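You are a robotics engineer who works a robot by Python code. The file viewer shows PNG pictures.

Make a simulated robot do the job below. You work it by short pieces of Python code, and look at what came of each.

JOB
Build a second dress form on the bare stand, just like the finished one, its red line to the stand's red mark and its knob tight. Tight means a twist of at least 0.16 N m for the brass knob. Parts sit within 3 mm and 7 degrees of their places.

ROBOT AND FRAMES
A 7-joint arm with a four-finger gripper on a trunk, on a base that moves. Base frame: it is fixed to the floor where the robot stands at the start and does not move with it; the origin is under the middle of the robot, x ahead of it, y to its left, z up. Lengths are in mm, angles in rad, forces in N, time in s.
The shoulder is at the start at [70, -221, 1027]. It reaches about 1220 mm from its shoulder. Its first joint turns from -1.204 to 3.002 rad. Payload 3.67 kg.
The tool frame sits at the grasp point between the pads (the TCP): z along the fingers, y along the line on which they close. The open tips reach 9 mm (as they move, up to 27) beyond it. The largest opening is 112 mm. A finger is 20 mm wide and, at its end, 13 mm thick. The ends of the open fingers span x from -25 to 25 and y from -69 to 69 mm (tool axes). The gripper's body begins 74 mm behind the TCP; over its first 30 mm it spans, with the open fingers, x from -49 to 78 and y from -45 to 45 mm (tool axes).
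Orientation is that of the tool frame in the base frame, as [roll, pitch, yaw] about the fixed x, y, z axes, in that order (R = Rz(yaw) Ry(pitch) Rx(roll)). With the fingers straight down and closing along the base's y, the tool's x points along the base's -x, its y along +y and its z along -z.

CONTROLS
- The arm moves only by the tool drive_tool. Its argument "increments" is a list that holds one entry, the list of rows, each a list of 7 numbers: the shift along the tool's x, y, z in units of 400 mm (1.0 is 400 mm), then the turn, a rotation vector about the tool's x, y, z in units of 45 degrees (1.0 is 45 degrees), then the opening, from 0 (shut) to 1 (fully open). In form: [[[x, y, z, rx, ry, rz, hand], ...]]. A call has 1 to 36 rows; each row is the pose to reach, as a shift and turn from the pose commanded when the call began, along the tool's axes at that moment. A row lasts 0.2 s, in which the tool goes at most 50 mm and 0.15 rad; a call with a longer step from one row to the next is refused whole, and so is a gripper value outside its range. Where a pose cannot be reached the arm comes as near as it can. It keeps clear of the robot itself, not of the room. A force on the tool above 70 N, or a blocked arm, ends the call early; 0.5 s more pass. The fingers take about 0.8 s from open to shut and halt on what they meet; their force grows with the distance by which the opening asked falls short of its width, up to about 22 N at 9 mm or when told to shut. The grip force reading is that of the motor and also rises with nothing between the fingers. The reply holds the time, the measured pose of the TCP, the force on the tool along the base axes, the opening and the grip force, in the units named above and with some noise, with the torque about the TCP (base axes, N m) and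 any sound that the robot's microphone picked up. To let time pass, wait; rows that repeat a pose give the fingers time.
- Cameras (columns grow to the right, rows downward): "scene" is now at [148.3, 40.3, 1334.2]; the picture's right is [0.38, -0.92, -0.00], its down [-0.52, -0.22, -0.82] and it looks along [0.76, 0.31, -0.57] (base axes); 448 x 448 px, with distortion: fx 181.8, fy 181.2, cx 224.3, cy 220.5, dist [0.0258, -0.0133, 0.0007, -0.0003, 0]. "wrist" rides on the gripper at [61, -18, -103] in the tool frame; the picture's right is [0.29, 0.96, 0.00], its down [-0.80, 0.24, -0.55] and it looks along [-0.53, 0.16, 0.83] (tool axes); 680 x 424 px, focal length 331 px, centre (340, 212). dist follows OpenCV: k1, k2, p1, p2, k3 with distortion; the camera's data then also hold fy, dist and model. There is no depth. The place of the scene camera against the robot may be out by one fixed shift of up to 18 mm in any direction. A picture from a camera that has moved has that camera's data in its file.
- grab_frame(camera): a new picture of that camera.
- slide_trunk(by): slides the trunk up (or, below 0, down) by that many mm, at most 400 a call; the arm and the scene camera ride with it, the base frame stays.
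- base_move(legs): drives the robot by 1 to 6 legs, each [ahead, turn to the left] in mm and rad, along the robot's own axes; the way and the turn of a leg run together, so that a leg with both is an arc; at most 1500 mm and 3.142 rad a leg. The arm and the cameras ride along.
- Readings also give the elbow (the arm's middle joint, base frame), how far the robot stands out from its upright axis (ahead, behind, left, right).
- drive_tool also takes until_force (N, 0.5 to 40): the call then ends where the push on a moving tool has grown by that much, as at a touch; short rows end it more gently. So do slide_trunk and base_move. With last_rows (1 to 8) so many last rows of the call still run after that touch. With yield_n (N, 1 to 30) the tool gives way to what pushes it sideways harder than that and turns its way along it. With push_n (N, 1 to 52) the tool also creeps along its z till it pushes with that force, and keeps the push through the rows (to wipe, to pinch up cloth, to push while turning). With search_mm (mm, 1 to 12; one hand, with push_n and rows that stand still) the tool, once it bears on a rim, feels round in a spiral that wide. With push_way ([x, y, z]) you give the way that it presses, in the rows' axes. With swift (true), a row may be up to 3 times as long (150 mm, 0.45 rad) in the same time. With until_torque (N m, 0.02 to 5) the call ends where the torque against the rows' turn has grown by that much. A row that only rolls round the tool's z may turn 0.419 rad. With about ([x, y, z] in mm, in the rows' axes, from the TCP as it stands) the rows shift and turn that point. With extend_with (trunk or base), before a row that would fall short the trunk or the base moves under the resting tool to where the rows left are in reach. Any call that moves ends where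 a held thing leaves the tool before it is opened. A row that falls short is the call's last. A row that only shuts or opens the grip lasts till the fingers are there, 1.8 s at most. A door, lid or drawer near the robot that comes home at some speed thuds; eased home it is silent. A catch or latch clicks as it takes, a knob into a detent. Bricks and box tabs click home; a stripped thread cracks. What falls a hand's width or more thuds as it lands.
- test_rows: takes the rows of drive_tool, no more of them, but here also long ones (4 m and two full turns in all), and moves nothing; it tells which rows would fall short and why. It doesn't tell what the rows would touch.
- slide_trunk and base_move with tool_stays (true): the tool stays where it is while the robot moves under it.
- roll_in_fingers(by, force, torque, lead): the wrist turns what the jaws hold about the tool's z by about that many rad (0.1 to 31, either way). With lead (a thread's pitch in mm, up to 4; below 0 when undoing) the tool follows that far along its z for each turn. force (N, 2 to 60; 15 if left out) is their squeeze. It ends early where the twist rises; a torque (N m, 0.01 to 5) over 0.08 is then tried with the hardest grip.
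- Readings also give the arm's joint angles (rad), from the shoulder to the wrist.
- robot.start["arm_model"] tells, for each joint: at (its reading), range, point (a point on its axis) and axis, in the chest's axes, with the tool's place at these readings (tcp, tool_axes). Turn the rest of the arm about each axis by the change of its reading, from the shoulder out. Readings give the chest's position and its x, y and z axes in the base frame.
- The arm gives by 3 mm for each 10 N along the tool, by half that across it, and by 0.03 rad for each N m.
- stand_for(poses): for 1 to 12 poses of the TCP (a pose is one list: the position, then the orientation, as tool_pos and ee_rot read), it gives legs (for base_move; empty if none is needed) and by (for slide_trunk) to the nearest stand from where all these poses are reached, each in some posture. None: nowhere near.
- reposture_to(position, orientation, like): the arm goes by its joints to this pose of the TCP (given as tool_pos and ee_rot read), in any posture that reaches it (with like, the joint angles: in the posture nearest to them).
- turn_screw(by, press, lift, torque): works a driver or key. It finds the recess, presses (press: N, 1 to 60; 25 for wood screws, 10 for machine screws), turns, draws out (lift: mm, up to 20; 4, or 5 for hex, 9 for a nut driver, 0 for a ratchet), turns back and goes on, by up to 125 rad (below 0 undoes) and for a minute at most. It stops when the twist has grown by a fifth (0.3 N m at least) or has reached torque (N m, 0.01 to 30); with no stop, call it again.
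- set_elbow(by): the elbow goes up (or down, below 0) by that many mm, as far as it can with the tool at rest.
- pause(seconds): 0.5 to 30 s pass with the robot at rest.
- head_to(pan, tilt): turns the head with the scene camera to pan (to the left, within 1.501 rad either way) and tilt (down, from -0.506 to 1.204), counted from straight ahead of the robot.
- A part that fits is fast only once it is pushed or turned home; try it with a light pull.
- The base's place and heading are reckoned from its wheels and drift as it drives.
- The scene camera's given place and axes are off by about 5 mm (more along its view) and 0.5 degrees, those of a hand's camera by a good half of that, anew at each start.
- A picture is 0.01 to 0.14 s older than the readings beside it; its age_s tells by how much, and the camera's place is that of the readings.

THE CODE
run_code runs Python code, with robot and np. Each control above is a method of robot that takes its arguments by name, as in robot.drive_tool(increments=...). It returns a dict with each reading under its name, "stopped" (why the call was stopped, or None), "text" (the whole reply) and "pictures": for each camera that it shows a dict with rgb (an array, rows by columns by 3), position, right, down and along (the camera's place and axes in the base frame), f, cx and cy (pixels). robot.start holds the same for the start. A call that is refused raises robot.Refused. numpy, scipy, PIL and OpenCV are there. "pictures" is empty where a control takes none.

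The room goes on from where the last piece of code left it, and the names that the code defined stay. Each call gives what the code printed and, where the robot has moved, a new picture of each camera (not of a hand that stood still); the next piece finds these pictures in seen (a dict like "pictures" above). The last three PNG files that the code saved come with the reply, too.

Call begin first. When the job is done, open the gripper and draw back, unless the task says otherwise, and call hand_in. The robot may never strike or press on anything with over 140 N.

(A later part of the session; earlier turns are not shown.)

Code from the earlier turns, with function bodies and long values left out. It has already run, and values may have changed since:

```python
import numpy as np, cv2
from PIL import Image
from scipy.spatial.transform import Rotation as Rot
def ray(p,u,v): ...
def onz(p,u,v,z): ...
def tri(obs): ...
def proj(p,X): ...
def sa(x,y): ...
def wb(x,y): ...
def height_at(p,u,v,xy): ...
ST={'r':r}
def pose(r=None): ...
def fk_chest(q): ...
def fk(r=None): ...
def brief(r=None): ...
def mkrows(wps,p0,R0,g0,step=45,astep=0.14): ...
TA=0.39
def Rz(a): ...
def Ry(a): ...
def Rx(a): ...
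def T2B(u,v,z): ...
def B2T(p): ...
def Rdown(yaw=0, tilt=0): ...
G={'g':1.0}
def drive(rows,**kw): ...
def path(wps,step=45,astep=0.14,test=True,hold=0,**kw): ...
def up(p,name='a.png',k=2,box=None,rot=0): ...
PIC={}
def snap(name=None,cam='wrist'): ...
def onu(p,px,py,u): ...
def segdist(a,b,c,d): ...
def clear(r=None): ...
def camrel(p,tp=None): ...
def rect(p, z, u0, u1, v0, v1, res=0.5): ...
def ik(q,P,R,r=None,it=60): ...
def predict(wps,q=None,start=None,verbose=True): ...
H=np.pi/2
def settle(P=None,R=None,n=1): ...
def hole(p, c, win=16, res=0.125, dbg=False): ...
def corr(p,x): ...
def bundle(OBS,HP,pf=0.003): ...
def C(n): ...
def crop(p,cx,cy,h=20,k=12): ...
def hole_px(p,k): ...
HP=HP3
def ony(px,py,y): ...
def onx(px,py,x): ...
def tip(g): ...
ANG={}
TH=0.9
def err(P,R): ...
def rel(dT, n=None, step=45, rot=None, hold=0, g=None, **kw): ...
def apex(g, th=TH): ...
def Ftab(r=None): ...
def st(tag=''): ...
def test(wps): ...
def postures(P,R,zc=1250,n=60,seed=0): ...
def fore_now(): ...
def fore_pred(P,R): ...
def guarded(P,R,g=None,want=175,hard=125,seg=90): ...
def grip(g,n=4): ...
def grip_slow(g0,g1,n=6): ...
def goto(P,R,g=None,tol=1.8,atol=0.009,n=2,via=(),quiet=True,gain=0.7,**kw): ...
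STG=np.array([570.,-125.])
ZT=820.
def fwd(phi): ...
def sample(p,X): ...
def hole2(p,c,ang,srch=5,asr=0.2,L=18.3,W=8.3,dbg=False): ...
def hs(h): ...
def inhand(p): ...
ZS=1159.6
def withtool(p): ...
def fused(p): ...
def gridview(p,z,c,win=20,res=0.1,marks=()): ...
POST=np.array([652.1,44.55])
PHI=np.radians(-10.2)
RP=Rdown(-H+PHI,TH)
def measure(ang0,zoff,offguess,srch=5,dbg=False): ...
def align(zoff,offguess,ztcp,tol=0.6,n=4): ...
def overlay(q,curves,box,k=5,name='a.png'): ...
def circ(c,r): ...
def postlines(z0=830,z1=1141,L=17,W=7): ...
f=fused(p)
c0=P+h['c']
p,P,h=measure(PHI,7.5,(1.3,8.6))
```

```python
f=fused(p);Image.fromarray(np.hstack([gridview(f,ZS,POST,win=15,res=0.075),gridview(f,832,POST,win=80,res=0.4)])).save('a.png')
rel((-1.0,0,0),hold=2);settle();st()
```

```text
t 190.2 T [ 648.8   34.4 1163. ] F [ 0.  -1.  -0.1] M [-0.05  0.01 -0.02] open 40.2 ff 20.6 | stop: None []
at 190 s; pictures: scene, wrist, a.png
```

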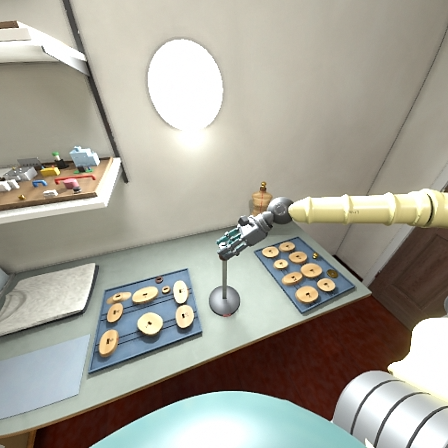

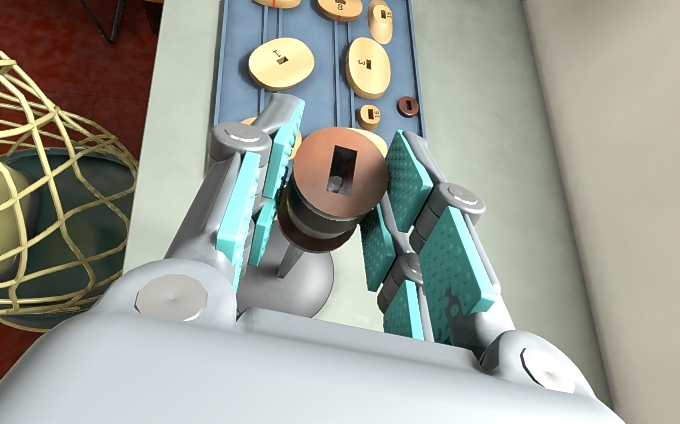

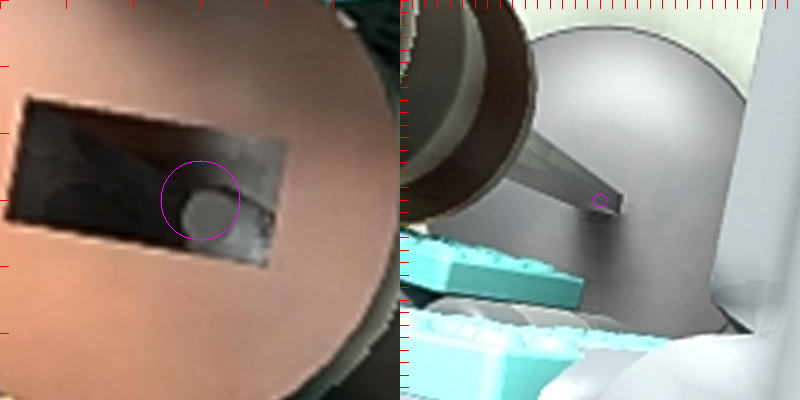

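```python
rel((0,0,-70),n=14,until_force=7,yield_n=1.5);st();settle();st();print(ST['r']['ee_rot']);p=snap();up(p,'a.png',1)
if not ST['r']['stopped']:
    rel((0,0,-90),n=18,until_force=7,yield_n=1.5);st();settle();st();print(ST['r']['ee_rot']);clear()
```

```text
t 193.5 T [ 648.9   35.5 1091. ] F [-0.8 -0.6 -0.5] M [-0.   -0.01  0.04] open 40.2 ff 20.1 | stop: None []
 t 194.0 T [ 648.9   35.5 1091. ] F [-0.5 -1.3 -0.5] M [-0.02 -0.01  0.02] open 40.2 ff 20.7 | stop: None []
[-3.139, -0.898, 1.757]
 t 198.0 T [ 649.8   36.2 1001.8] F [-0.5 -2.1  0.2] M [-0.06  0.    0.01] open 40.2 ff 20.8 | stop: None []
 t 198.5 T [ 649.7   36.2 1001.6] F [ 0.4 -1.5 -0.5] M [-0.03  0.01  0.01] open 40.2 ff 20.5 | stop: None []
[-3.138, -0.896, 1.755]
  T: tcp [ 649.66   36.23 1001.6 ] elbow [ 354.25 -470.02 1365.68] wrist [ 614.87 -133.53 1140.71] post dist upper 504 fore 182 hand 9
at 199 s; pictures: scene, wrist, a.png
```

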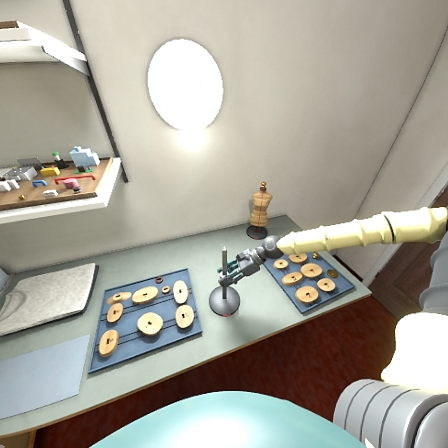

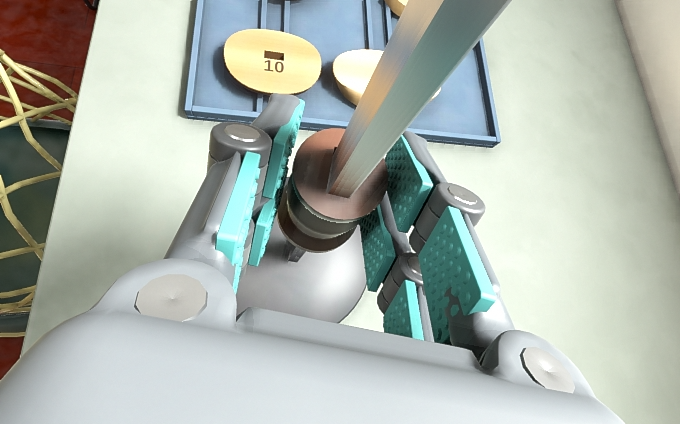

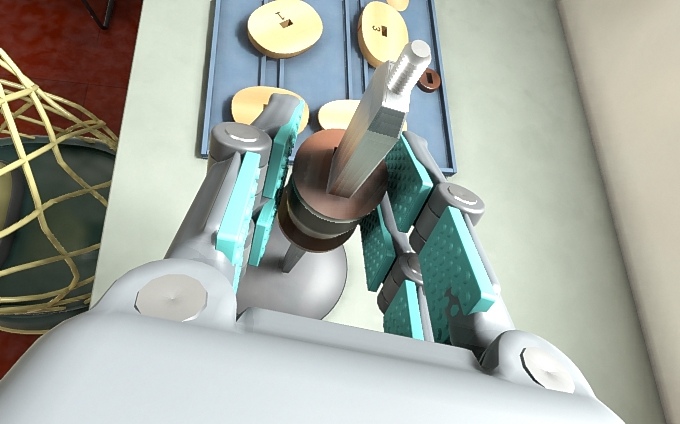

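```python
rel((0,0,-103),n=21,until_force=7,yield_n=1.5);st()
if not ST['r']['stopped']:
    rel((0,0,-28),n=28,until_force=4,yield_n=1.5);st()
settle();st();clear()
```

```text
t 203.2 T [647.5  35.  898.9] F [-0.1 -2.3 -0.2] M [-0.05  0.02  0.02] open 40.2 ff 20.2 | stop: None []
 t 206.9 T [649.6  36.1 885.7] F [-1.5 -1.3  1.5] M [-0.02  0.05 -0.02] open 40.2 ff 20.6 | stop: stopped in row 16: the force on the tool changed by as much as was asked; the commanded pose now lies on the row's line, as far along as the tool got []
 t 207.4 T [649.7  36.1 885.7] F [-1.2 -0.9  1.1] M [-0.02  0.08 -0.03] open 40.2 ff 20.3 | stop: None []
  T: tcp [649.71  36.1  885.7 ] elbow [ 387.13 -456.07 1299.33] wrist [ 614.46 -133.67 1023.44] post dist upper 486 fore 182 hand 10
at 207 s; pictures: scene, wrist
```

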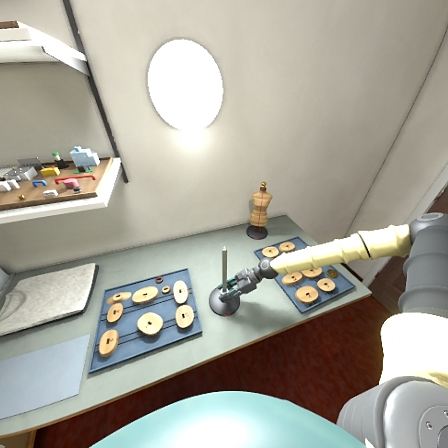

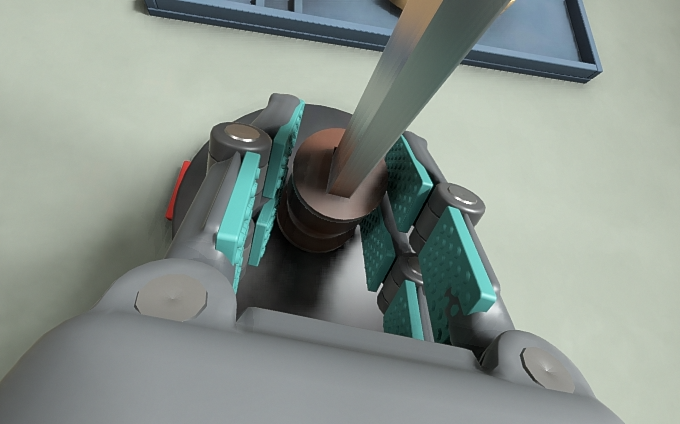

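```python
def release(g0,g1,back=95,upz=25):
    grip_slow(g0,g1,4);st('released')
    rel((0,0,6),hold=0)
    rel(-back*fwd(PHI)+[0,0,upz],step=30);
release(38,70);settle();p=snap('s_done');up(p,'a.png',1)
phi=np.radians(5);Rr=Rdown(-H+phi,TH)
goto(T2B(600,-300,1010),RP,n=0)
goto(T2B(*(HP['plate']+[0,0,90])),Rr,g=72,via=[(T2B(611,-520,1010),Rr)],quiet=False);settle();p=snap('pl1');brief()
h=hole2(fused(p),HP['plate'],phi);print(hs(h))
```

```text
released t 208.9 T [649.2  36.2 885.4] F [ 0.  -0.2  0.3] M [ 0.05  0.02 -0.01] open 70.2 ff 0.1 | stop: None []
  goto [ 610.8 -532.3  921.7] err [-0.8 -0.8 -2. ] [ 4.  4. -4.]
t 218.8 pos [766.5, -261.5, 919.9] rot [-3.135, -0.904, 2.041] F [-0.4, 0.2, 0.0] M [0.02, 0.01, 0.01] open 71.8 ff 0.0 
  q [1.775, 1.524, 0.86, 1.258, 2.538, 1.52, -2.157] elbow [398.4, -386.5, 1305.7] chest [3.7, 190.7, 1321.0] stopped None
   ['mean force: [-0.19, -0.13, -0.17]']
c [ 609.05 -532.45  831.67] ang 5.0 L 18.49 W 8.59 sc 1.05
at 219 s; pictures: scene, wrist, a.png
```

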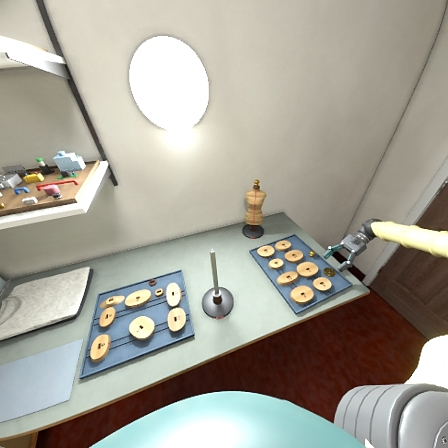

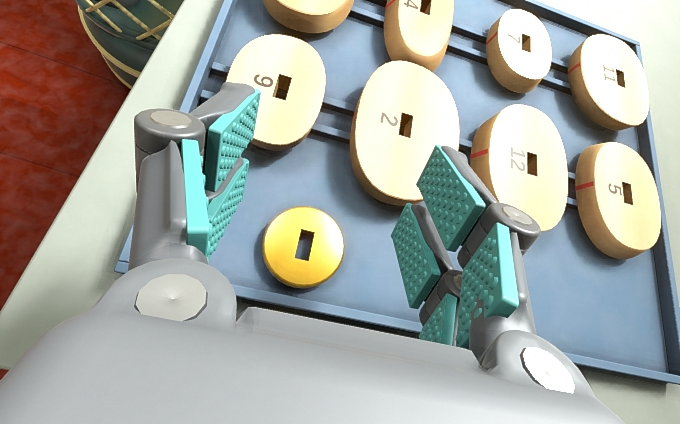

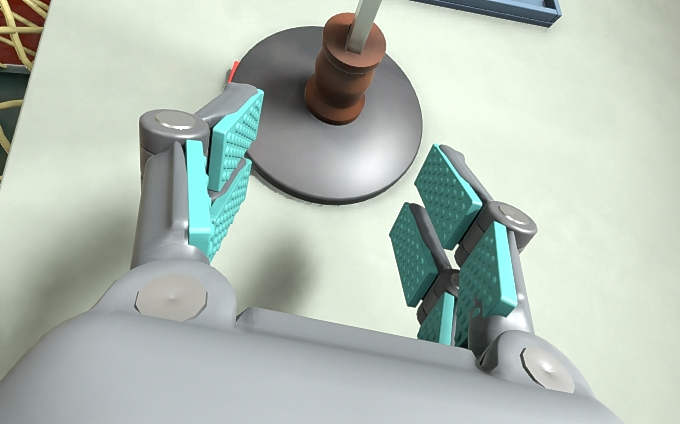

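```python
def rel_hole(key,phi,zt,srch=6):
    settle();p=snap();f=fused(p);P=B2T(f['tool'][0])
    h=hole2(f,np.r_[HP[key][:2],zt],phi,srch=srch);return p,P,h
def servo(key,phi,zt,want,ztcp,R,n=3,tol=0.9):
    # want: hole minus TCP in table xy
    for i in range(n+1):
        p,P,h=rel_hole(key,phi,zt)
        e=np.r_[P[:2]+want[:2]-h['c'][:2],P[2]-ztcp];a=Rz(-TA)@Rot.from_matrix(fused(p)['tool'][1]@R.T).as_rotvec()
        print('  servo e',e.round(1),(a*1000).round(),hs(h))
        if (np.linalg.norm(e[:2])<tol and abs(e[2])<2.5 and np.linalg.norm(a)<0.01) or i==n: return p,P,h
        k=1 if np.linalg.norm(e)>3 else 0.75
        rel(-k*e,rot=-0.7*a,step=15,hold=1)
want=3.8*fwd(phi)
rel(np.r_[h['c'][:2]-want[:2],876]-B2T(pose()[0]),step=15,g=62,hold=1)
p,P,h=servo('plate',phi,831.7,want,876,Rr)
```

```text
servo e [-3.1 -6.5  0.2] [ 1.  1. -0.] c [ 609.45 -532.16  831.7 ] ang 5.0 L 18.54 W 8.66 sc 1.03
  servo e [0.8 1.6 1.2] [-2.  3. -9.] c [ 609.91 -531.52  831.7 ] ang 5.1 L 18.68 W 8.71 sc 1.05
  servo e [ 0.1  0.8 -1.4] [ 1.  2. -0.] c [ 608.65 -532.79  831.7 ] ang 5.1 L 18.48 W 8.61 sc 0.98
at 224 s; pictures: scene, wrist
```

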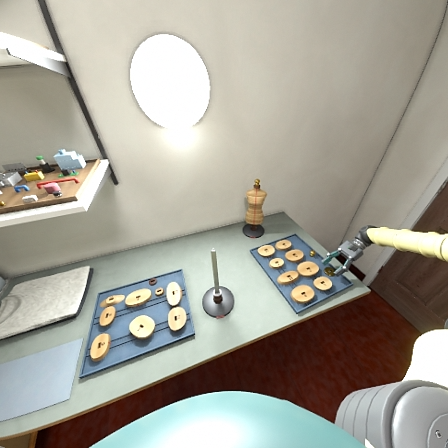

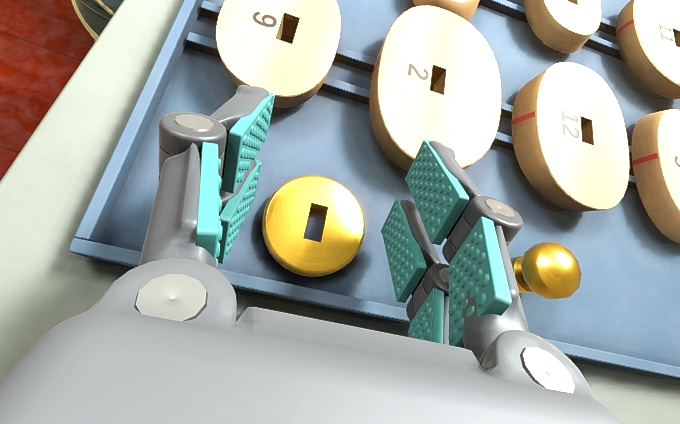

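```python
rel((0,0,-18),n=22,until_force=2.0,g=58);st()
p,P,h=rel_hole('plate',phi,831.7);print('hole-tcp',(h['c']-P).round(1),'want',want.round(1),hs(h));st()
```

```text
t 228.8 T [ 609.6 -534.8  861.5] F [ 0.4 -2.4  1.3] M [-0.03 -0.06 -0.06] open 58.2 ff 0.7 | stop: stopped in row 18: the force on the tool changed by as much as was asked; the commanded pose now lies on the row's line, as far along as the tool got []
hole-tcp [  1.    1.9 -29.4] want [-0.3  3.8  0. ] c [ 608.75 -532.59  831.7 ] ang 5.0 L 18.55 W 8.69 sc 1.07
 t 229.3 T [ 607.2 -533.9  861.9] F [ 0.3 -0.3  1.9] M [-0.07 -0.1  -0.06] open 58.2 ff 1.1 | stop: None []
at 229 s; pictures: scene, wrist
```

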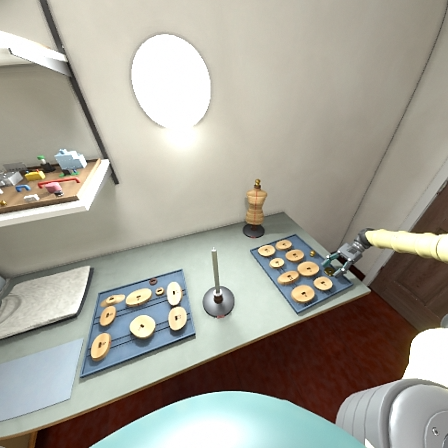

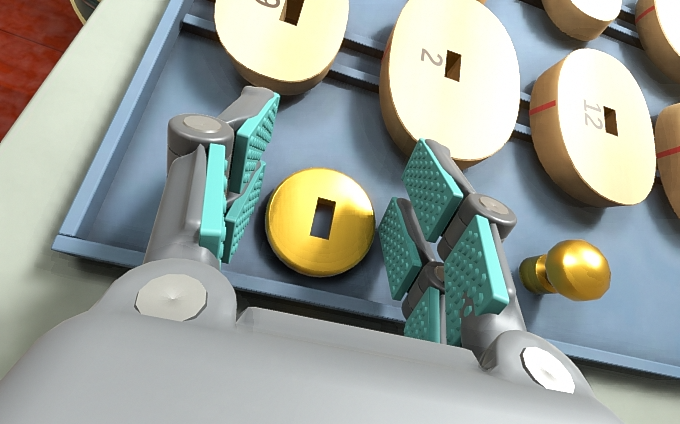

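```python
rel((0.6,-1.3,0.8),hold=1);st()
grip_slow(58,36,6);st()
rel((0,0,12),n=6);p,P,h=measure(phi,-30.2,(0,3.3));st();print(hs(h));up(p,'a.png',3,(200,120,440,320))
```

```text
t 230.1 T [ 609.6 -535.7  861.2] F [0.4 1.1 1.4] M [ 0.04 -0.05  0.01] open 58.0 ff 0.0 | stop: None []
 t 232.1 T [ 609.7 -536.2  861.5] F [-0.5 -0.3  1.5] M [-0.03 -0.1  -0.04] open 52.2 ff 21.2 | stop: None []
 t 234.4 T [ 610.5 -536.9  874.2] F [-0.1  0.1 -1. ] M [0.02 0.02 0.04] open 52.2 ff 20.9 | stop: None []
c [ -0.3    4.89 -30.2 ] ang 5.5 L 18.54 W 8.70 sc 1.16
at 234 s; pictures: scene, wrist, a.png
```

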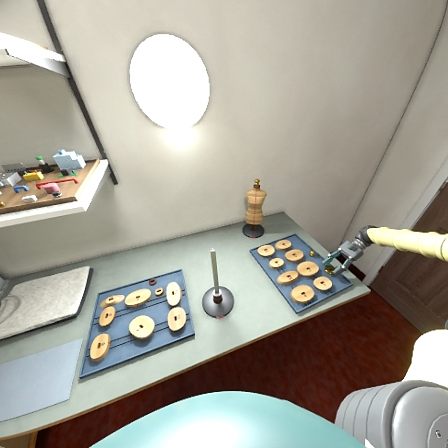

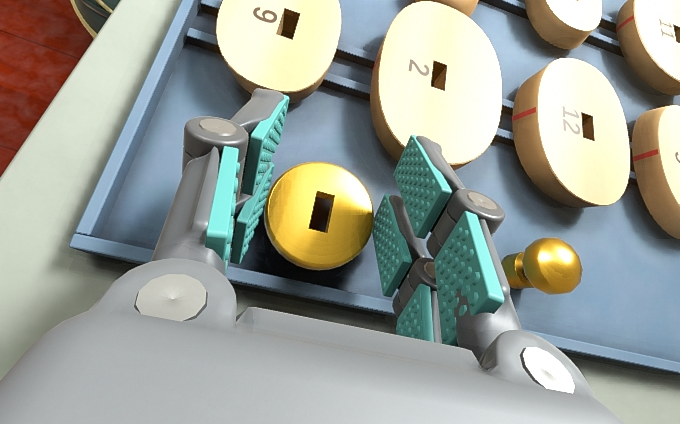

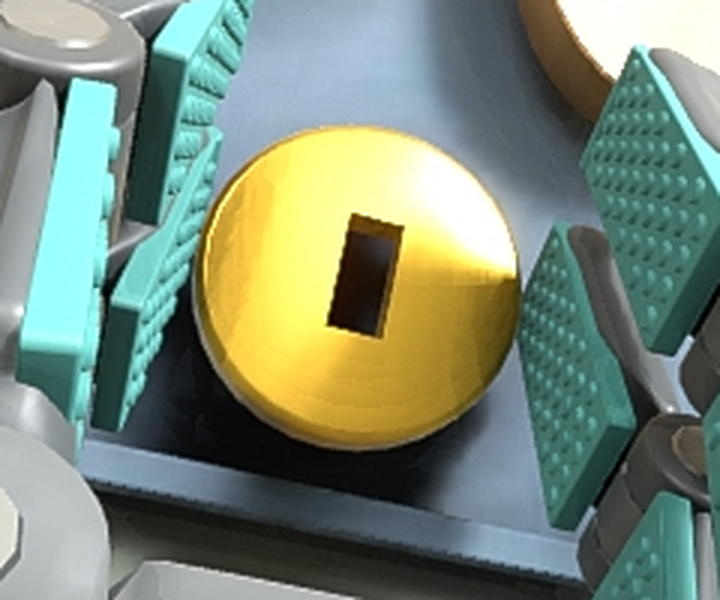

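```python
POST=np.array([651.0,44.0])
def carry_to_post(zb,off,step=30):
    # zb: part's bottom below the TCP (positive)
    P=B2T(pose()[0]);R=pose()[1]
    path([(T2B(P[0],P[1],P[2]+50),R)],step=15)
    path([(T2B(P[0],P[1]+20,1010),R),(T2B(630,-130,ZS+zb+25),RP)],step=step)
    goto(T2B(*(POST-off[:2]),ZS+zb+12),RP,step=20,n=1)
G['Rlev']=Rz(PHI-phi)@PIC['pl1']['tool'][1];G['Rlev']=RP
carry_to_post(35.8,4.9*fwd(PHI))
p,P,h=align(-30.2,(0.9,4.8),ZS+35.8+3)
def hview(p,P,h,zs=(ZS,),win=15,name='a.png'):
    f=fused(p);Image.fromarray(np.hstack([gridview(f,z,P[:2]+h['c'][:2],win=win,res=win/200) for z in zs])).save(name)
hview(p,P,h);st()
```

```text
align e [-1.17  0.26  8.58] ang 0.6 tilt [-3. -1.] c [  0.44   4.72 -30.2 ] ang -9.6 L 18.82 W 7.91 sc 0.43
  align e [ 0.7  -1.99 -0.18] ang 0.4 tilt [-3.  0.] c [  0.44   4.71 -30.2 ] ang -9.8 L 18.82 W 7.93 sc 0.44
  align e [ 0.9  -0.36  0.26] ang -0.5 tilt [-4.  0.] c [  0.51   4.69 -30.2 ] ang -10.7 L 18.82 W 7.89 sc 0.43
  align e [-0.27  1.2   0.11] ang -0.0 tilt [ 8. -3.] c [  0.59   5.12 -30.2 ] ang -10.2 L 18.75 W 7.88 sc 0.50
  align e [ 0.02 -0.61 -0.31] ang 0.1 tilt [-1. -0.] c [  0.45   4.81 -30.2 ] ang -10.1 L 18.75 W 7.91 sc 0.45
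 t 249.4 T [ 650.4   39.5 1198.4] F [ 0.4  0.2 -1.2] M [-0.03  0.01  0.01] open 52.2 ff 20.3 | stop: None []
at 249 s; pictures: scene, wrist, a.png
```

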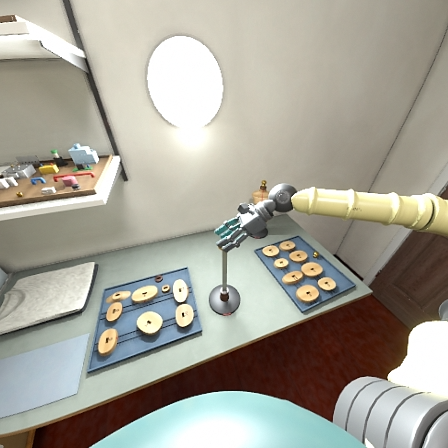

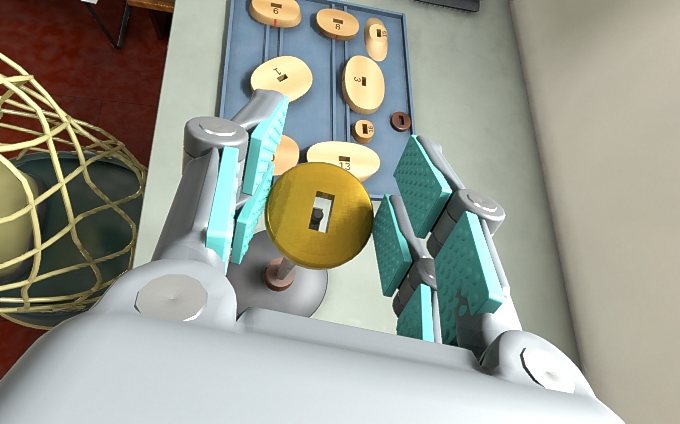

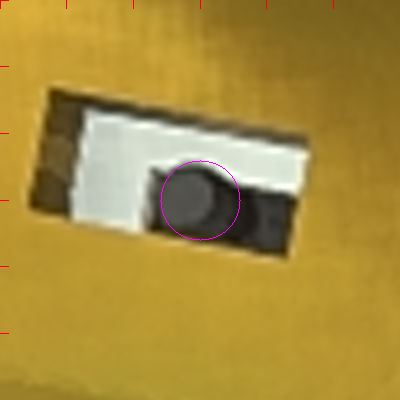

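```python
POST=np.array([651.2,44.3])
rel((-0.1,0.7,0));rel((0,0,-28),n=28,until_force=3.5,yield_n=1.5);st()
p,P,h=measure(PHI,-30.2,(0.5,4.8));st();print(P,hs(h))
```

```text
t 254.5 T [ 649.3   40.1 1178. ] F [ 1.   1.3 -1.9] M [ 0.05 -0.02  0.  ] open 52.2 ff 20.6 | stop: stopped in row 21: the force on the tool changed by as much as was asked; the commanded pose now lies on the row's line, as far along as the tool got []
 t 255.0 T [ 649.6   39.9 1178.2] F [-0.1  2.1 -1.7] M [0.04 0.01 0.01] open 52.2 ff 20.8 | stop: None []
[ 649.31   39.59 1178.48] c [  0.72   4.83 -30.2 ] ang -13.1 L 18.71 W 8.33 sc 0.69
at 255 s; pictures: scene, wrist
```

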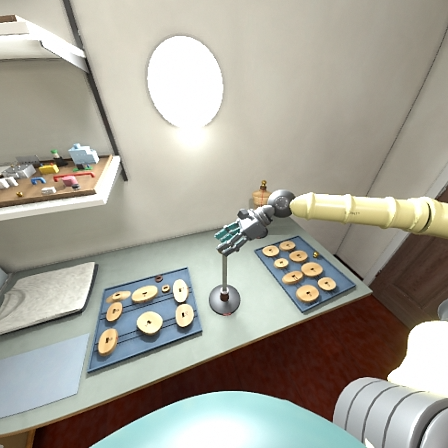

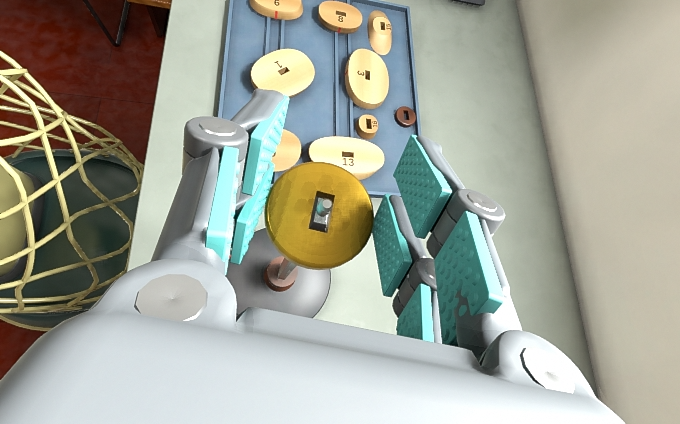

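```python
print(ST['r']['ee_rot'],err(pose()[0],RP)[1])
f=fused(p);Image.fromarray(np.hstack([gridview(f,ZS,POST,win=15,res=0.075),gridview(f,1148.4,POST,win=15,res=0.075),gridview(f,1148.4,POST,win=35,res=0.175)])).save('a.png')
```

```text
[-3.14, -0.9, 1.772] [ 0.    0.   -0.01]
at 255 s; pictures: a.png
```

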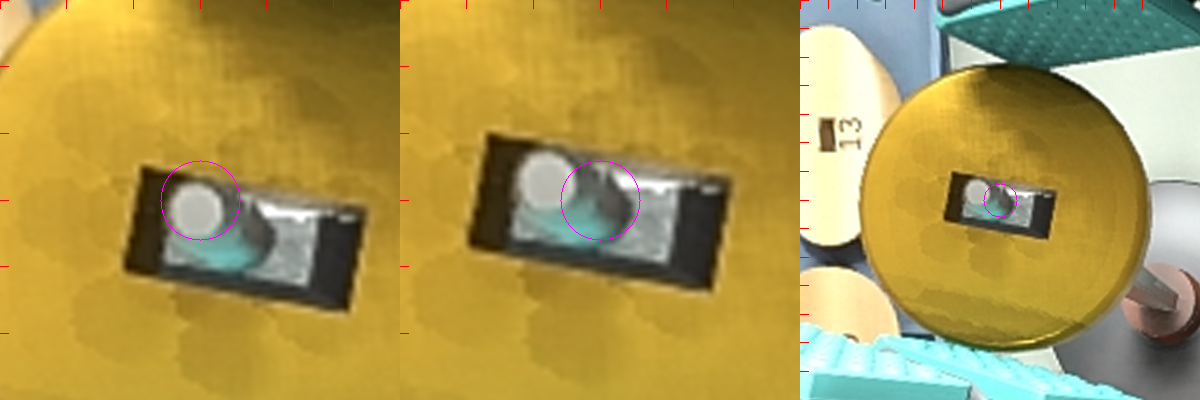

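```python
rel((0.2,0.7,0),hold=1);st()
rel((0,0,-20),n=14,until_force=6,yield_n=1.5);st()
if not ST['r']['stopped']:
    rel((0,0,-100),n=20,until_force=6,yield_n=1.5);st()
settle();st();print(err(pose()[0],RP)[1]*1000)
```

```text
t 255.5 T [ 650.9   39.6 1179.9] F [-0.4  0.8 -1.7] M [-0.    0.04  0.  ] open 52.2 ff 21.2 | stop: None []
 t 258.6 T [ 650.6   39.5 1159.3] F [-0.   0.2 -1. ] M [ 0.01 -0.   -0.03] open 52.2 ff 21.5 | stop: None []
 t 263.1 T [ 649.5   40.1 1058. ] F [ 0.1 -0.9 -1.8] M [0.   0.01 0.01] open 52.2 ff 21.1 | stop: None []
 t 263.6 T [ 650.2   40.3 1058.4] F [-0.3  0.1 -1.1] M [ 0.   -0.02  0.01] open 52.2 ff 20.8 | stop: None []
[ -0.92   0.54 -10.31]
at 264 s; pictures: scene, wrist
```

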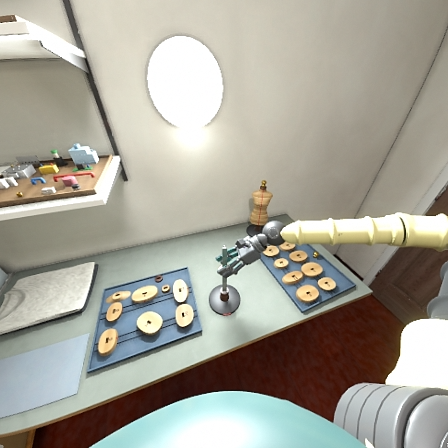

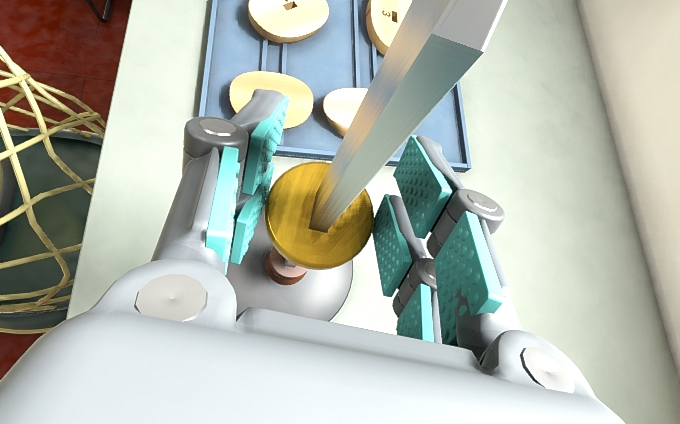

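```python
def lower_to(ztcp,slow=7,extra=6,F=6):
    while True:
        d=B2T(pose()[0])[2]-(ztcp+slow)
        if d<2: break
        d=min(d,130);rel((0,0,-d),n=int(np.ceil(d/5)),until_force=F,yield_n=1.5)
        if ST['r']['stopped']: st('EARLY');return False
    d=B2T(pose()[0])[2]-ztcp+extra
    rel((0,0,-d),n=int(np.ceil(d/0.8)),until_force=3.5,yield_n=1.5);st('down')
    return True
ok=lower_to(929.3)
if ok and ST['r']['stopped']:
    release(50,72);settle();p=snap('pl_done')
```

```text
down t 272.2 T [651.   39.6 929. ] F [ 0.   0.9 -1.9] M [-0.03 -0.03  0.  ] open 52.2 ff 21.2 | stop: stopped in row 13: the force on the tool changed by as much as was asked; the commanded pose now lies on the row's line, as far along as the tool got []
released t 273.9 T [650.7  39.9 929.2] F [-0.1  0.  -0.2] M [ 0.01  0.02 -0.02] open 72.0 ff 0.0 | stop: None []
at 276 s; pictures: scene, wrist
```

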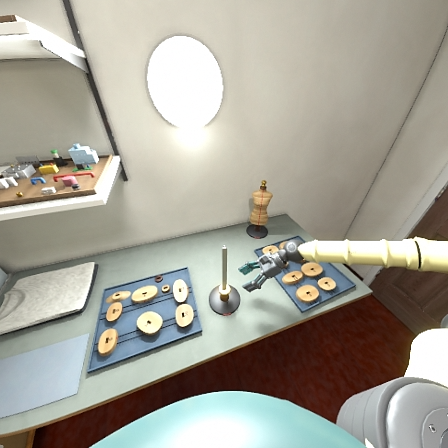

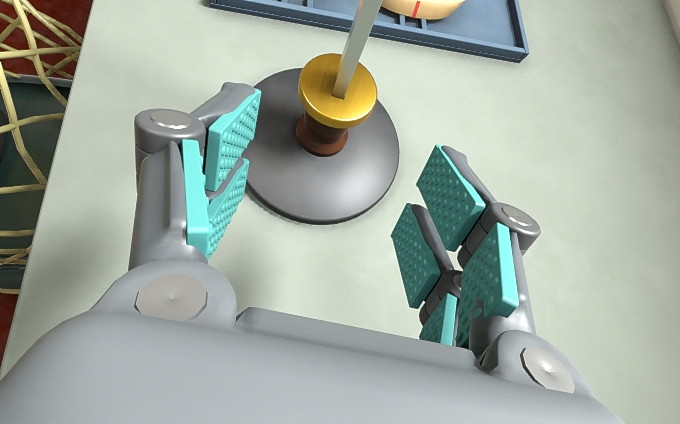

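```python
HP['10']=np.array([627,232,845.]);h=hole2(C('p3'),HP['10'],H,srch=8);HP['10']=h['c'];print(hs(h))
ANG.update({'1':np.radians(-47),'3':np.radians(-1.8),'6':np.radians(90.3),'8':np.radians(87.4),'10':h['ang'],'13':np.radians(90.4),'15':np.radians(180.6),'16':np.radians(181.7)})
def local(p,c,a,z,hw=66,hh=52,res=0.4):
    s_,t_=np.meshgrid(np.arange(hw,-hw,-res),np.arange(hh,-hh,-res))
    X=np.r_[c[:2],z]+s_[...,None]*fwd(a)+t_[...,None]*fwd(a-H)
    return np.clip(sample(p,X),0,255).astype(np.uint8)
views={'1':'l5','2':'R2','3':'l5','4':'R0','5':'R1','6':'l4','7':'R1','8':'l4','9':'R2','10':'p3','11':'R1','12':'R1','13':'l3','14':'R0','15':'l4','16':'l3'}
tiles=[]
for k,n in views.items():
    zt={'3':HP['3'][2],'15':839.5,'16':839.5}.get(k,845.)
    h=hole2(C(n),np.r_[HP[k][:2],zt],ANG[k]);t=local(C(n),h['c'],ANG[k],zt).copy()
    for d in range(-50,51,10):
        y=int((52-d)/0.4);cv2.line(t,(165-(10 if d%50==0 else 5),y),(165+(10 if d%50==0 else 5),y),(0,160,0),1)
    tiles.append(t)
Image.fromarray(np.vstack([np.hstack(tiles[i*4:i*4+4]) for i in range(4)])).save('a.png')
```

```text
c [627.55 231.18 845.  ] ang 90.1 L 18.05 W 8.10 sc 0.57
at 276 s; pictures: a.png
```

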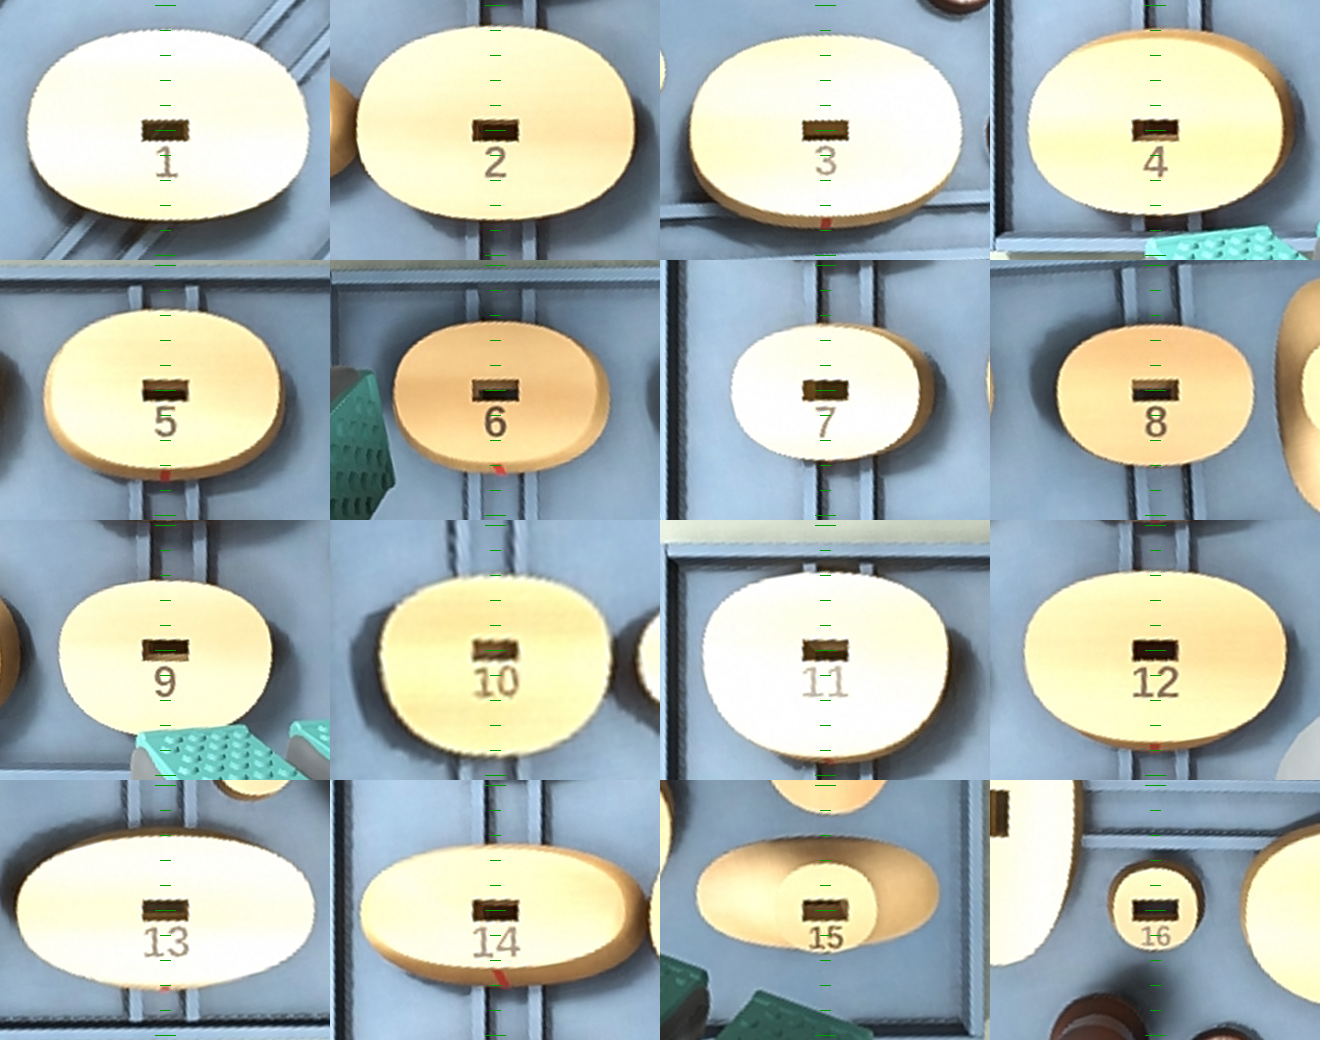

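```python
EXT={'1':(40,35.6),'2':(41.6,36),'3':(41.6,36),'4':(39.5,35),'5':(36.4,34),'6':(32.4,31.2),'7':(27.6,28.8),'8':(26,30),'9':(28,35),'10':(30,42.4),'11':(31.2,43.5),'12':(31.6,43),'13':(31.6,36.8),'14':(30,30.5),'15':(26,23.2),'16':(19,16.8)}
ZTOP={k:845. for k in EXT};ZTOP.update({'3':842.7,'15':839.5,'16':839.5})
def geom(k,th,flip=False,slack=10):
    B,F=EXT[k];w=B+F;phi=ANG[k];R=Rdown(-H+phi+(np.pi if flip else 0),th)
    if th>0: h0,dz=apex(w);h0-=1.0
    else: h0,dz=0,-tip(w)
    want=h0*fwd(phi)-(B-F)/2*fwd(phi-H)
    return dict(k=k,w=w,phi=phi,R=R,want=want,dz=dz,g=w+slack,th=th)
def hover(gm,left=False,zh=9):
    k=gm['k'];z=ZTOP[k]+zh-gm['dz'];xy=HP[k][:2]-gm['want'][:2]
    if left:
        guarded(T2B(*xy,z+60),gm['R'],g=gm['g']);guarded(T2B(*xy,z+15),gm['R'])
    else: goto(T2B(*xy,z+25),gm['R'],g=gm['g'],n=1)
    p,P,h=servo(k,gm['phi'],ZTOP[k],gm['want'],z,gm['R']);HP[k]=h['c'].copy();gm['ang']=h['ang']
    print('  fore %.0f'%fore_now());return p,P,h
def over_to_left(R,uv=(640,300)):
    P=B2T(pose()[0]);Rn=pose()[1]
    if P[2]<1280: path([(T2B(min(P[0],620),min(P[1],-70),max(P[2],1000)),Rn),(T2B(590,-110,1290),Rdown(-1.3,0.3))])
    path([(T2B(*uv,1300),R)])
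    ST['r']=robot.set_elbow(by=120);print('  fore %.0f'%fore_now(),ST['r']['joint angles'])
gm=geom('1',0)
over_to_left(gm['R'],(620,340))
p,P,h=hover(gm,left=True);brief()
```

```text
fore 461 [2.546, 0.206, 0.967, 1.969, 2.445, 1.07, 0.492]
  guarded -> [645.7 360.1 936.9] fore 269 [2.15, -0.134, 0.621, 1.937, 2.1, 0.52, 0.73]
  guarded -> [640.9 360.  891.3] fore 261 [2.093, -0.194, 0.565, 1.909, 2.059, 0.45, 0.773]
  servo e [ 0.5  0.9 15.3] [-3. -0.  1.] c [639.36 361.88 845.  ] ang -46.3 L 19.43 W 8.64 sc 1.09
  servo e [-1.2 -0.7 -0.8] [-3. -0.  1.] c [639.72 361.85 845.  ] ang -46.3 L 19.48 W 8.63 sc 1.06
  servo e [-0.3  0.  -0.1] [ 2. -1. -5.] c [639.58 361.89 845.  ] ang -46.3 L 19.50 W 8.65 sc 1.05
  fore 257
t 293.0 pos [455.6, 577.5, 876.3] rot [-3.141, -0.002, 1.136] F [0.1, 0.3, 0.6] M [0.01, -0.01, -0.02] open 85.3 ff 0.0 
  q [2.075, -0.211, 0.543, 1.902, 2.04, 0.421, 0.799] elbow [499.7, 369.1, 1528.2] chest [-18.3, 237.6, 1313.8] stopped None
   ['mean force: [-0.25, 0.3, 0.09]']
at 293 s; pictures: scene, wrist
```

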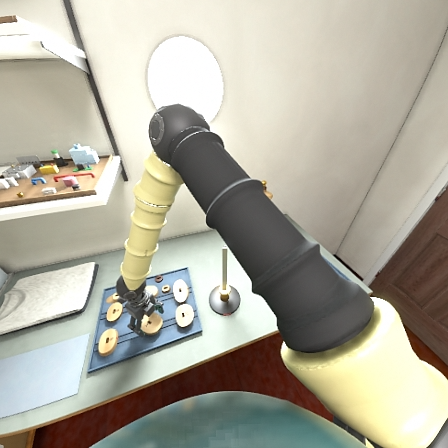

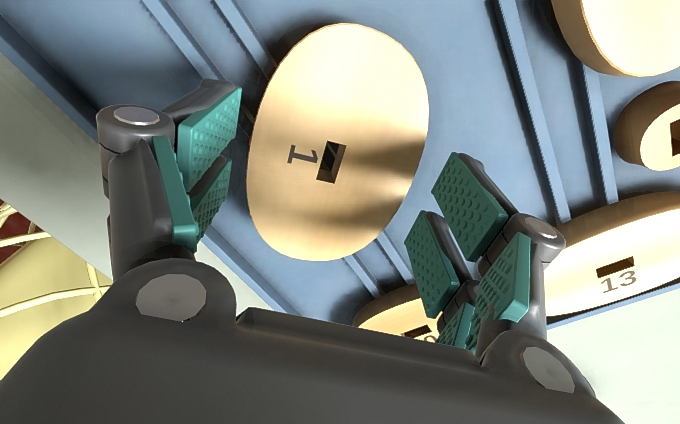

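```python
def take(gm,zlow,P,lift=30):
    # zlow: wanted height of the lowest pad point when shut on the part
    z=zlow-gm['dz'];d=P[2]-z
    rel((0,0,-d),n=int(np.ceil(d/1.3)),until_force=2.5,hold=0);stopped=ST['r']['stopped'];st('at depth')
    if stopped:
        if B2T(pose()[0])[2]-z>3.5: raise RuntimeError('early touch')
        rel((0,0,1.5))
    p,P,h=rel_hole(gm['k'],gm['phi'],ZTOP[gm['k']]);print('  hole-tcp',(h['c']-P).round(1),'want',gm['want'].round(1))
    gm['zoff']=ZTOP[gm['k']]-(P[2]+B2T(pose()[0])[2])/2;gm['Rpick']=fused(p)['tool'][1]
    grip_slow(gm['g'],gm['w']-16,6);st('shut')
    assert abs(ST['r']['opening']-gm['w'])<6
    rel((0,0,lift),n=int(lift/4))
    p,P,h=measure(gm['phi'],gm['zoff'],gm['want']);st('lifted');print('  in hand',hs(h));gm['h']=h
    return p,P,h
p,P,h=take(gm,833.5,P)
```

```text
at depth t 296.7 T [642.4 361.6 855.9] F [-0.4 -0.9 -0.6] M [-0.05  0.    0.  ] open 85.3 ff 0.1 | stop: None []
  hole-tcp [ -1.7   0.5 -10.5] want [-1.5  1.6  0. ]
shut t 299.4 T [640.3 361.2 856.3] F [-0.2  0.3  0.5] M [-0.01 -0.03  0.  ] open 76.6 ff 21.5 | stop: None []
lifted t 301.8 T [642.1 360.8 884.2] F [0.3 0.  0. ] M [-0.02  0.01  0.02] open 76.6 ff 21.5 | stop: None []
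  in hand c [ -1.9    1.09 -10.71] ang -46.2 L 19.73 W 8.65 sc 0.75
at 302 s; pictures: scene, wrist
```

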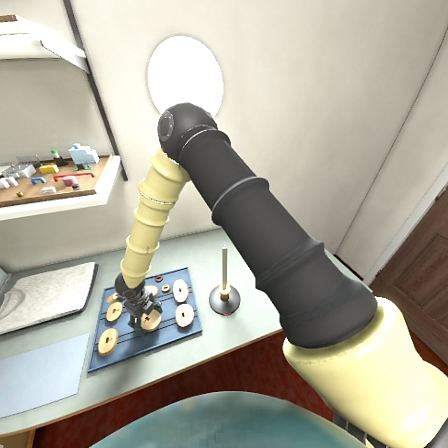

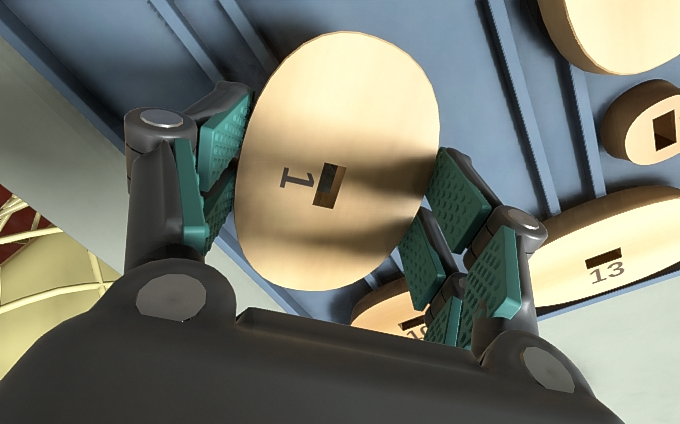

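```python
def stage(gm,xy,phi,zsurf,gopen=12):
    # held from above; set down with the hole at xy and the slice at angle phi
    k=gm['k'];P,R=pose();Pt=B2T(P)
    guarded(T2B(min(Pt[0],700),Pt[1],1280),R,seg=220)
    dphi=phi-gm['h']['ang'];R2=Rz(dphi)@gm['Rpick'];off=Rz(dphi)@gm['h']['c']
    zt=zsurf+15-gm['zoff'];xy=np.array(xy)-off[:2]
    Rm=R@Rot.from_rotvec(Rot.from_matrix(R.T@R2).as_rotvec()*0.7).as_matrix()
    path([(T2B(570,-130,1280),Rm)],step=40)
    goto(T2B(*xy,zt+45),R2,via=[(T2B(xy[0],min(xy[1],-135),1080),R2)],step=40)
    goto(T2B(*xy,zt+8),R2,step=12,tol=1.3)
    rel((0,0,-14),n=17,until_force=2.0);st('set down')
    grip_slow(gm['w']-2,gm['w']+gopen,4);st('open')
    rel((0,0,25),n=4);rel((0,0,45))
    HP[k]=np.r_[xy+off[:2],zsurf+15];ANG[k]=phi;ZTOP[k]=zsurf+15
stage(gm,STG,PHI,ZT)
gm=geom('1',TH)
goto(T2B(*(STG-gm['want'][:2]),940),gm['R'],g=gm['g'],n=0)
p,P,h=hover(gm)
h=hole2(fused(p),HP['1'],PHI,dbg='a.png')
```

```text
guarded -> [ 640.9  357.6 1277.7] fore 446 [2.473, 0.187, 0.983, 1.927, 2.395, 1.072, 0.522]
set down t 316.8 T [ 573.6 -125.1  849.4] F [ 0.9 -0.4  0. ] M [ 0.    0.   -0.04] open 76.6 ff 21.5 | stop: stopped in row 6: the force on the tool changed by as much as was asked; the commanded pose now lies on the row's line, as far along as the tool got []
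open t 318.4 T [ 571.8 -124.3  850.1] F [ 0.1 -0.1 -0.1] M [0.02 0.02 0.02] open 87.7 ff 0.1 | stop: None []
  goto [ 572.  -126.1  940. ] err [-3.4 -1.4  0.8] [ 1. -2. -4.]
  servo e [ 0.2 -1.6 24.6] [1. 0. 6.] c [ 571.02 -123.86  835.  ] ang -11.0 L 18.34 W 8.62 sc 1.27
  servo e [ 0.2 -0.1  0.3] [-3.  3.  0.] c [ 569.78 -124.02  835.  ] ang -10.9 L 18.29 W 8.58 sc 1.25
  fore 356
at 326 s; pictures: scene, wrist, a.png
```

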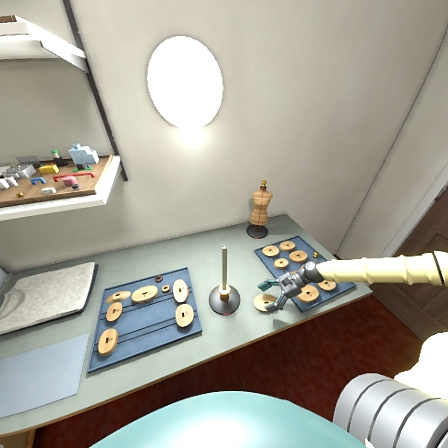

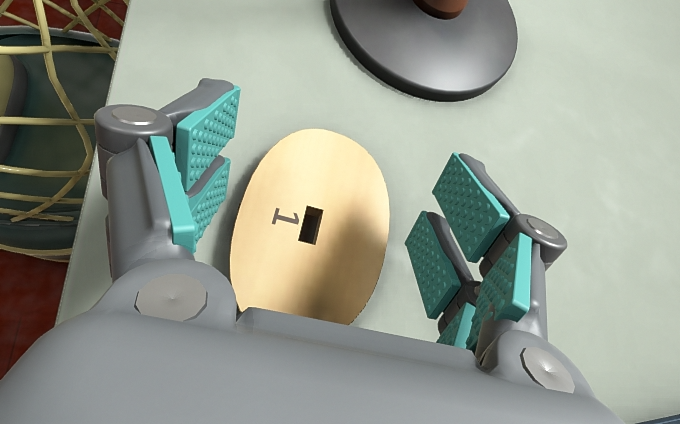

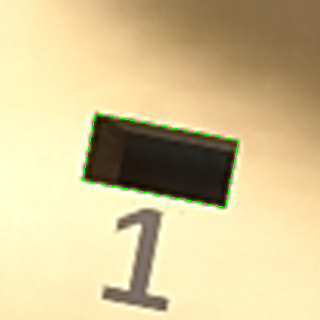

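```python
p,P,h=take(gm,821.5,P)
```

```text
at depth t 329.9 T [ 573.1 -125.   852.5] F [ 0.5 -0.3 -0.3] M [-0.01  0.02  0.04] open 85.6 ff 0.0 | stop: None []
  hole-tcp [ -3.    0.1 -17.6] want [-2.   1.1  0. ]
shut t 332.6 T [ 573.4 -125.3  853. ] F [-0.3 -0.3  1.3] M [-0.02  0.02  0.02] open 76.1 ff 21.2 | stop: None []
lifted t 334.9 T [ 574.4 -124.1  881.9] F [-0.1  0.1 -0.8] M [ 0.01 -0.05  0.03] open 76.1 ff 21.9 | stop: None []
  in hand c [ -2.92   0.42 -17.57] ang -11.0 L 18.06 W 8.46 sc 1.06
at 335 s; pictures: scene, wrist
```

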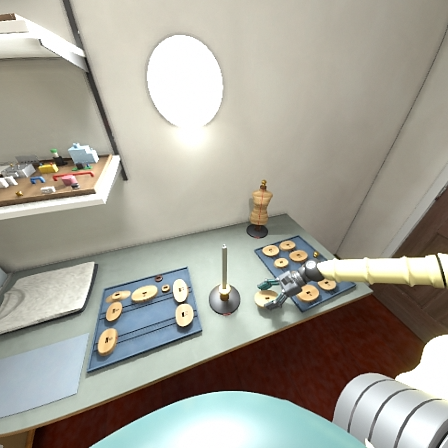

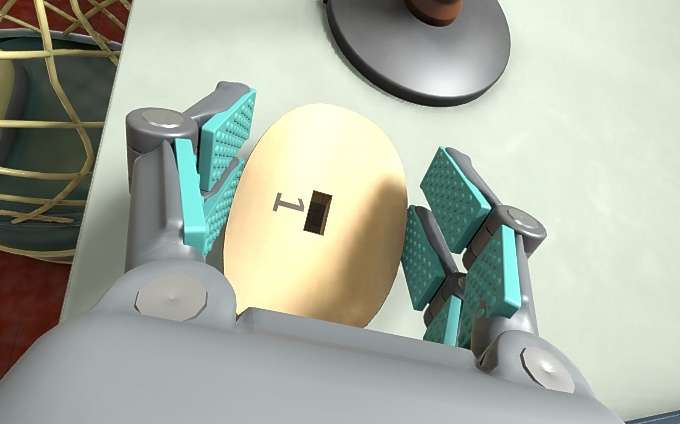

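```python
def to_post(gm,flip=0.):
    R=fused(snap())['tool'][1];h=gm['h'];tgt=PHI+flip
    dphi=(tgt-h['ang']+np.pi)%(2*np.pi)-np.pi if 'dphi' not in gm else gm['dphi']
    gm['Rp']=Rz(dphi)@gm['Rpick'];gm['ct']=gm['Rpick'].T@T2B(*h['c'])
    gm['zb']=-gm['zoff']+gm.get('thick',15)
    off=B2T(gm['Rp']@gm['ct']);P=B2T(pose()[0])
    if P[1]<0:
        path([(T2B(P[0],P[1],P[2]+45),R)],step=15)
        path([(T2B(P[0],min(P[1]+20,-125),1010),R),(T2B(630,-130,ZS+gm['zb']+28),gm['Rp'])],step=30)
    goto(T2B(*(POST-off[:2]),ZS+gm['zb']+14),gm['Rp'],step=20,n=1)
    return align2(gm)
def align2(gm,n=5,tol=0.6,gap=3.5):
    for i in range(n+1):
        settle();p=snap();f=fused(p);P,R=f['tool'];P=B2T(P);off=B2T(R@gm['ct'])
        h=hole2(inhand(f),off,PHI,srch=2,asr=0.08)
        dv=h['c']-off
        if i==0: print('  in-hand change',dv.round(1),hs(h))
        if np.linalg.norm(dv)>1.2 and i==0: print('  !! moved in the hand')
        e=np.r_[P[:2]+off[:2]-POST,P[2]-(ZS+gm['zb']+gap)];a=Rz(-TA)@Rot.from_matrix(R@gm['Rp'].T).as_rotvec()
        ef=e[:2]@fwd(PHI)[:2];el=e[:2]@fwd(PHI-H)[:2]
        if (abs(el)<tol and abs(ef)<1.5*tol and abs(e[2])<1.5 and np.linalg.norm(a)<0.012) or i==n:
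            print('  aligned',i,e.round(1),(a*1000).round());h['c']=off;return p,P,h
        k=1 if np.linalg.norm(e)>3 else 0.65
        rel(-k*e,rot=-0.6*a,step=10,hold=1)
p,P,h=to_post(gm);hview(p,P,h)
```

```text
in-hand change [ 0.  -0.1  0. ] c [ -2.91   0.31 -17.58] ang -10.2 L 18.09 W 8.53 sc 0.72
  aligned 2 [0.6 0.4 0.2] [-1. -1.  1.]
at 344 s; pictures: scene, wrist, a.png
```

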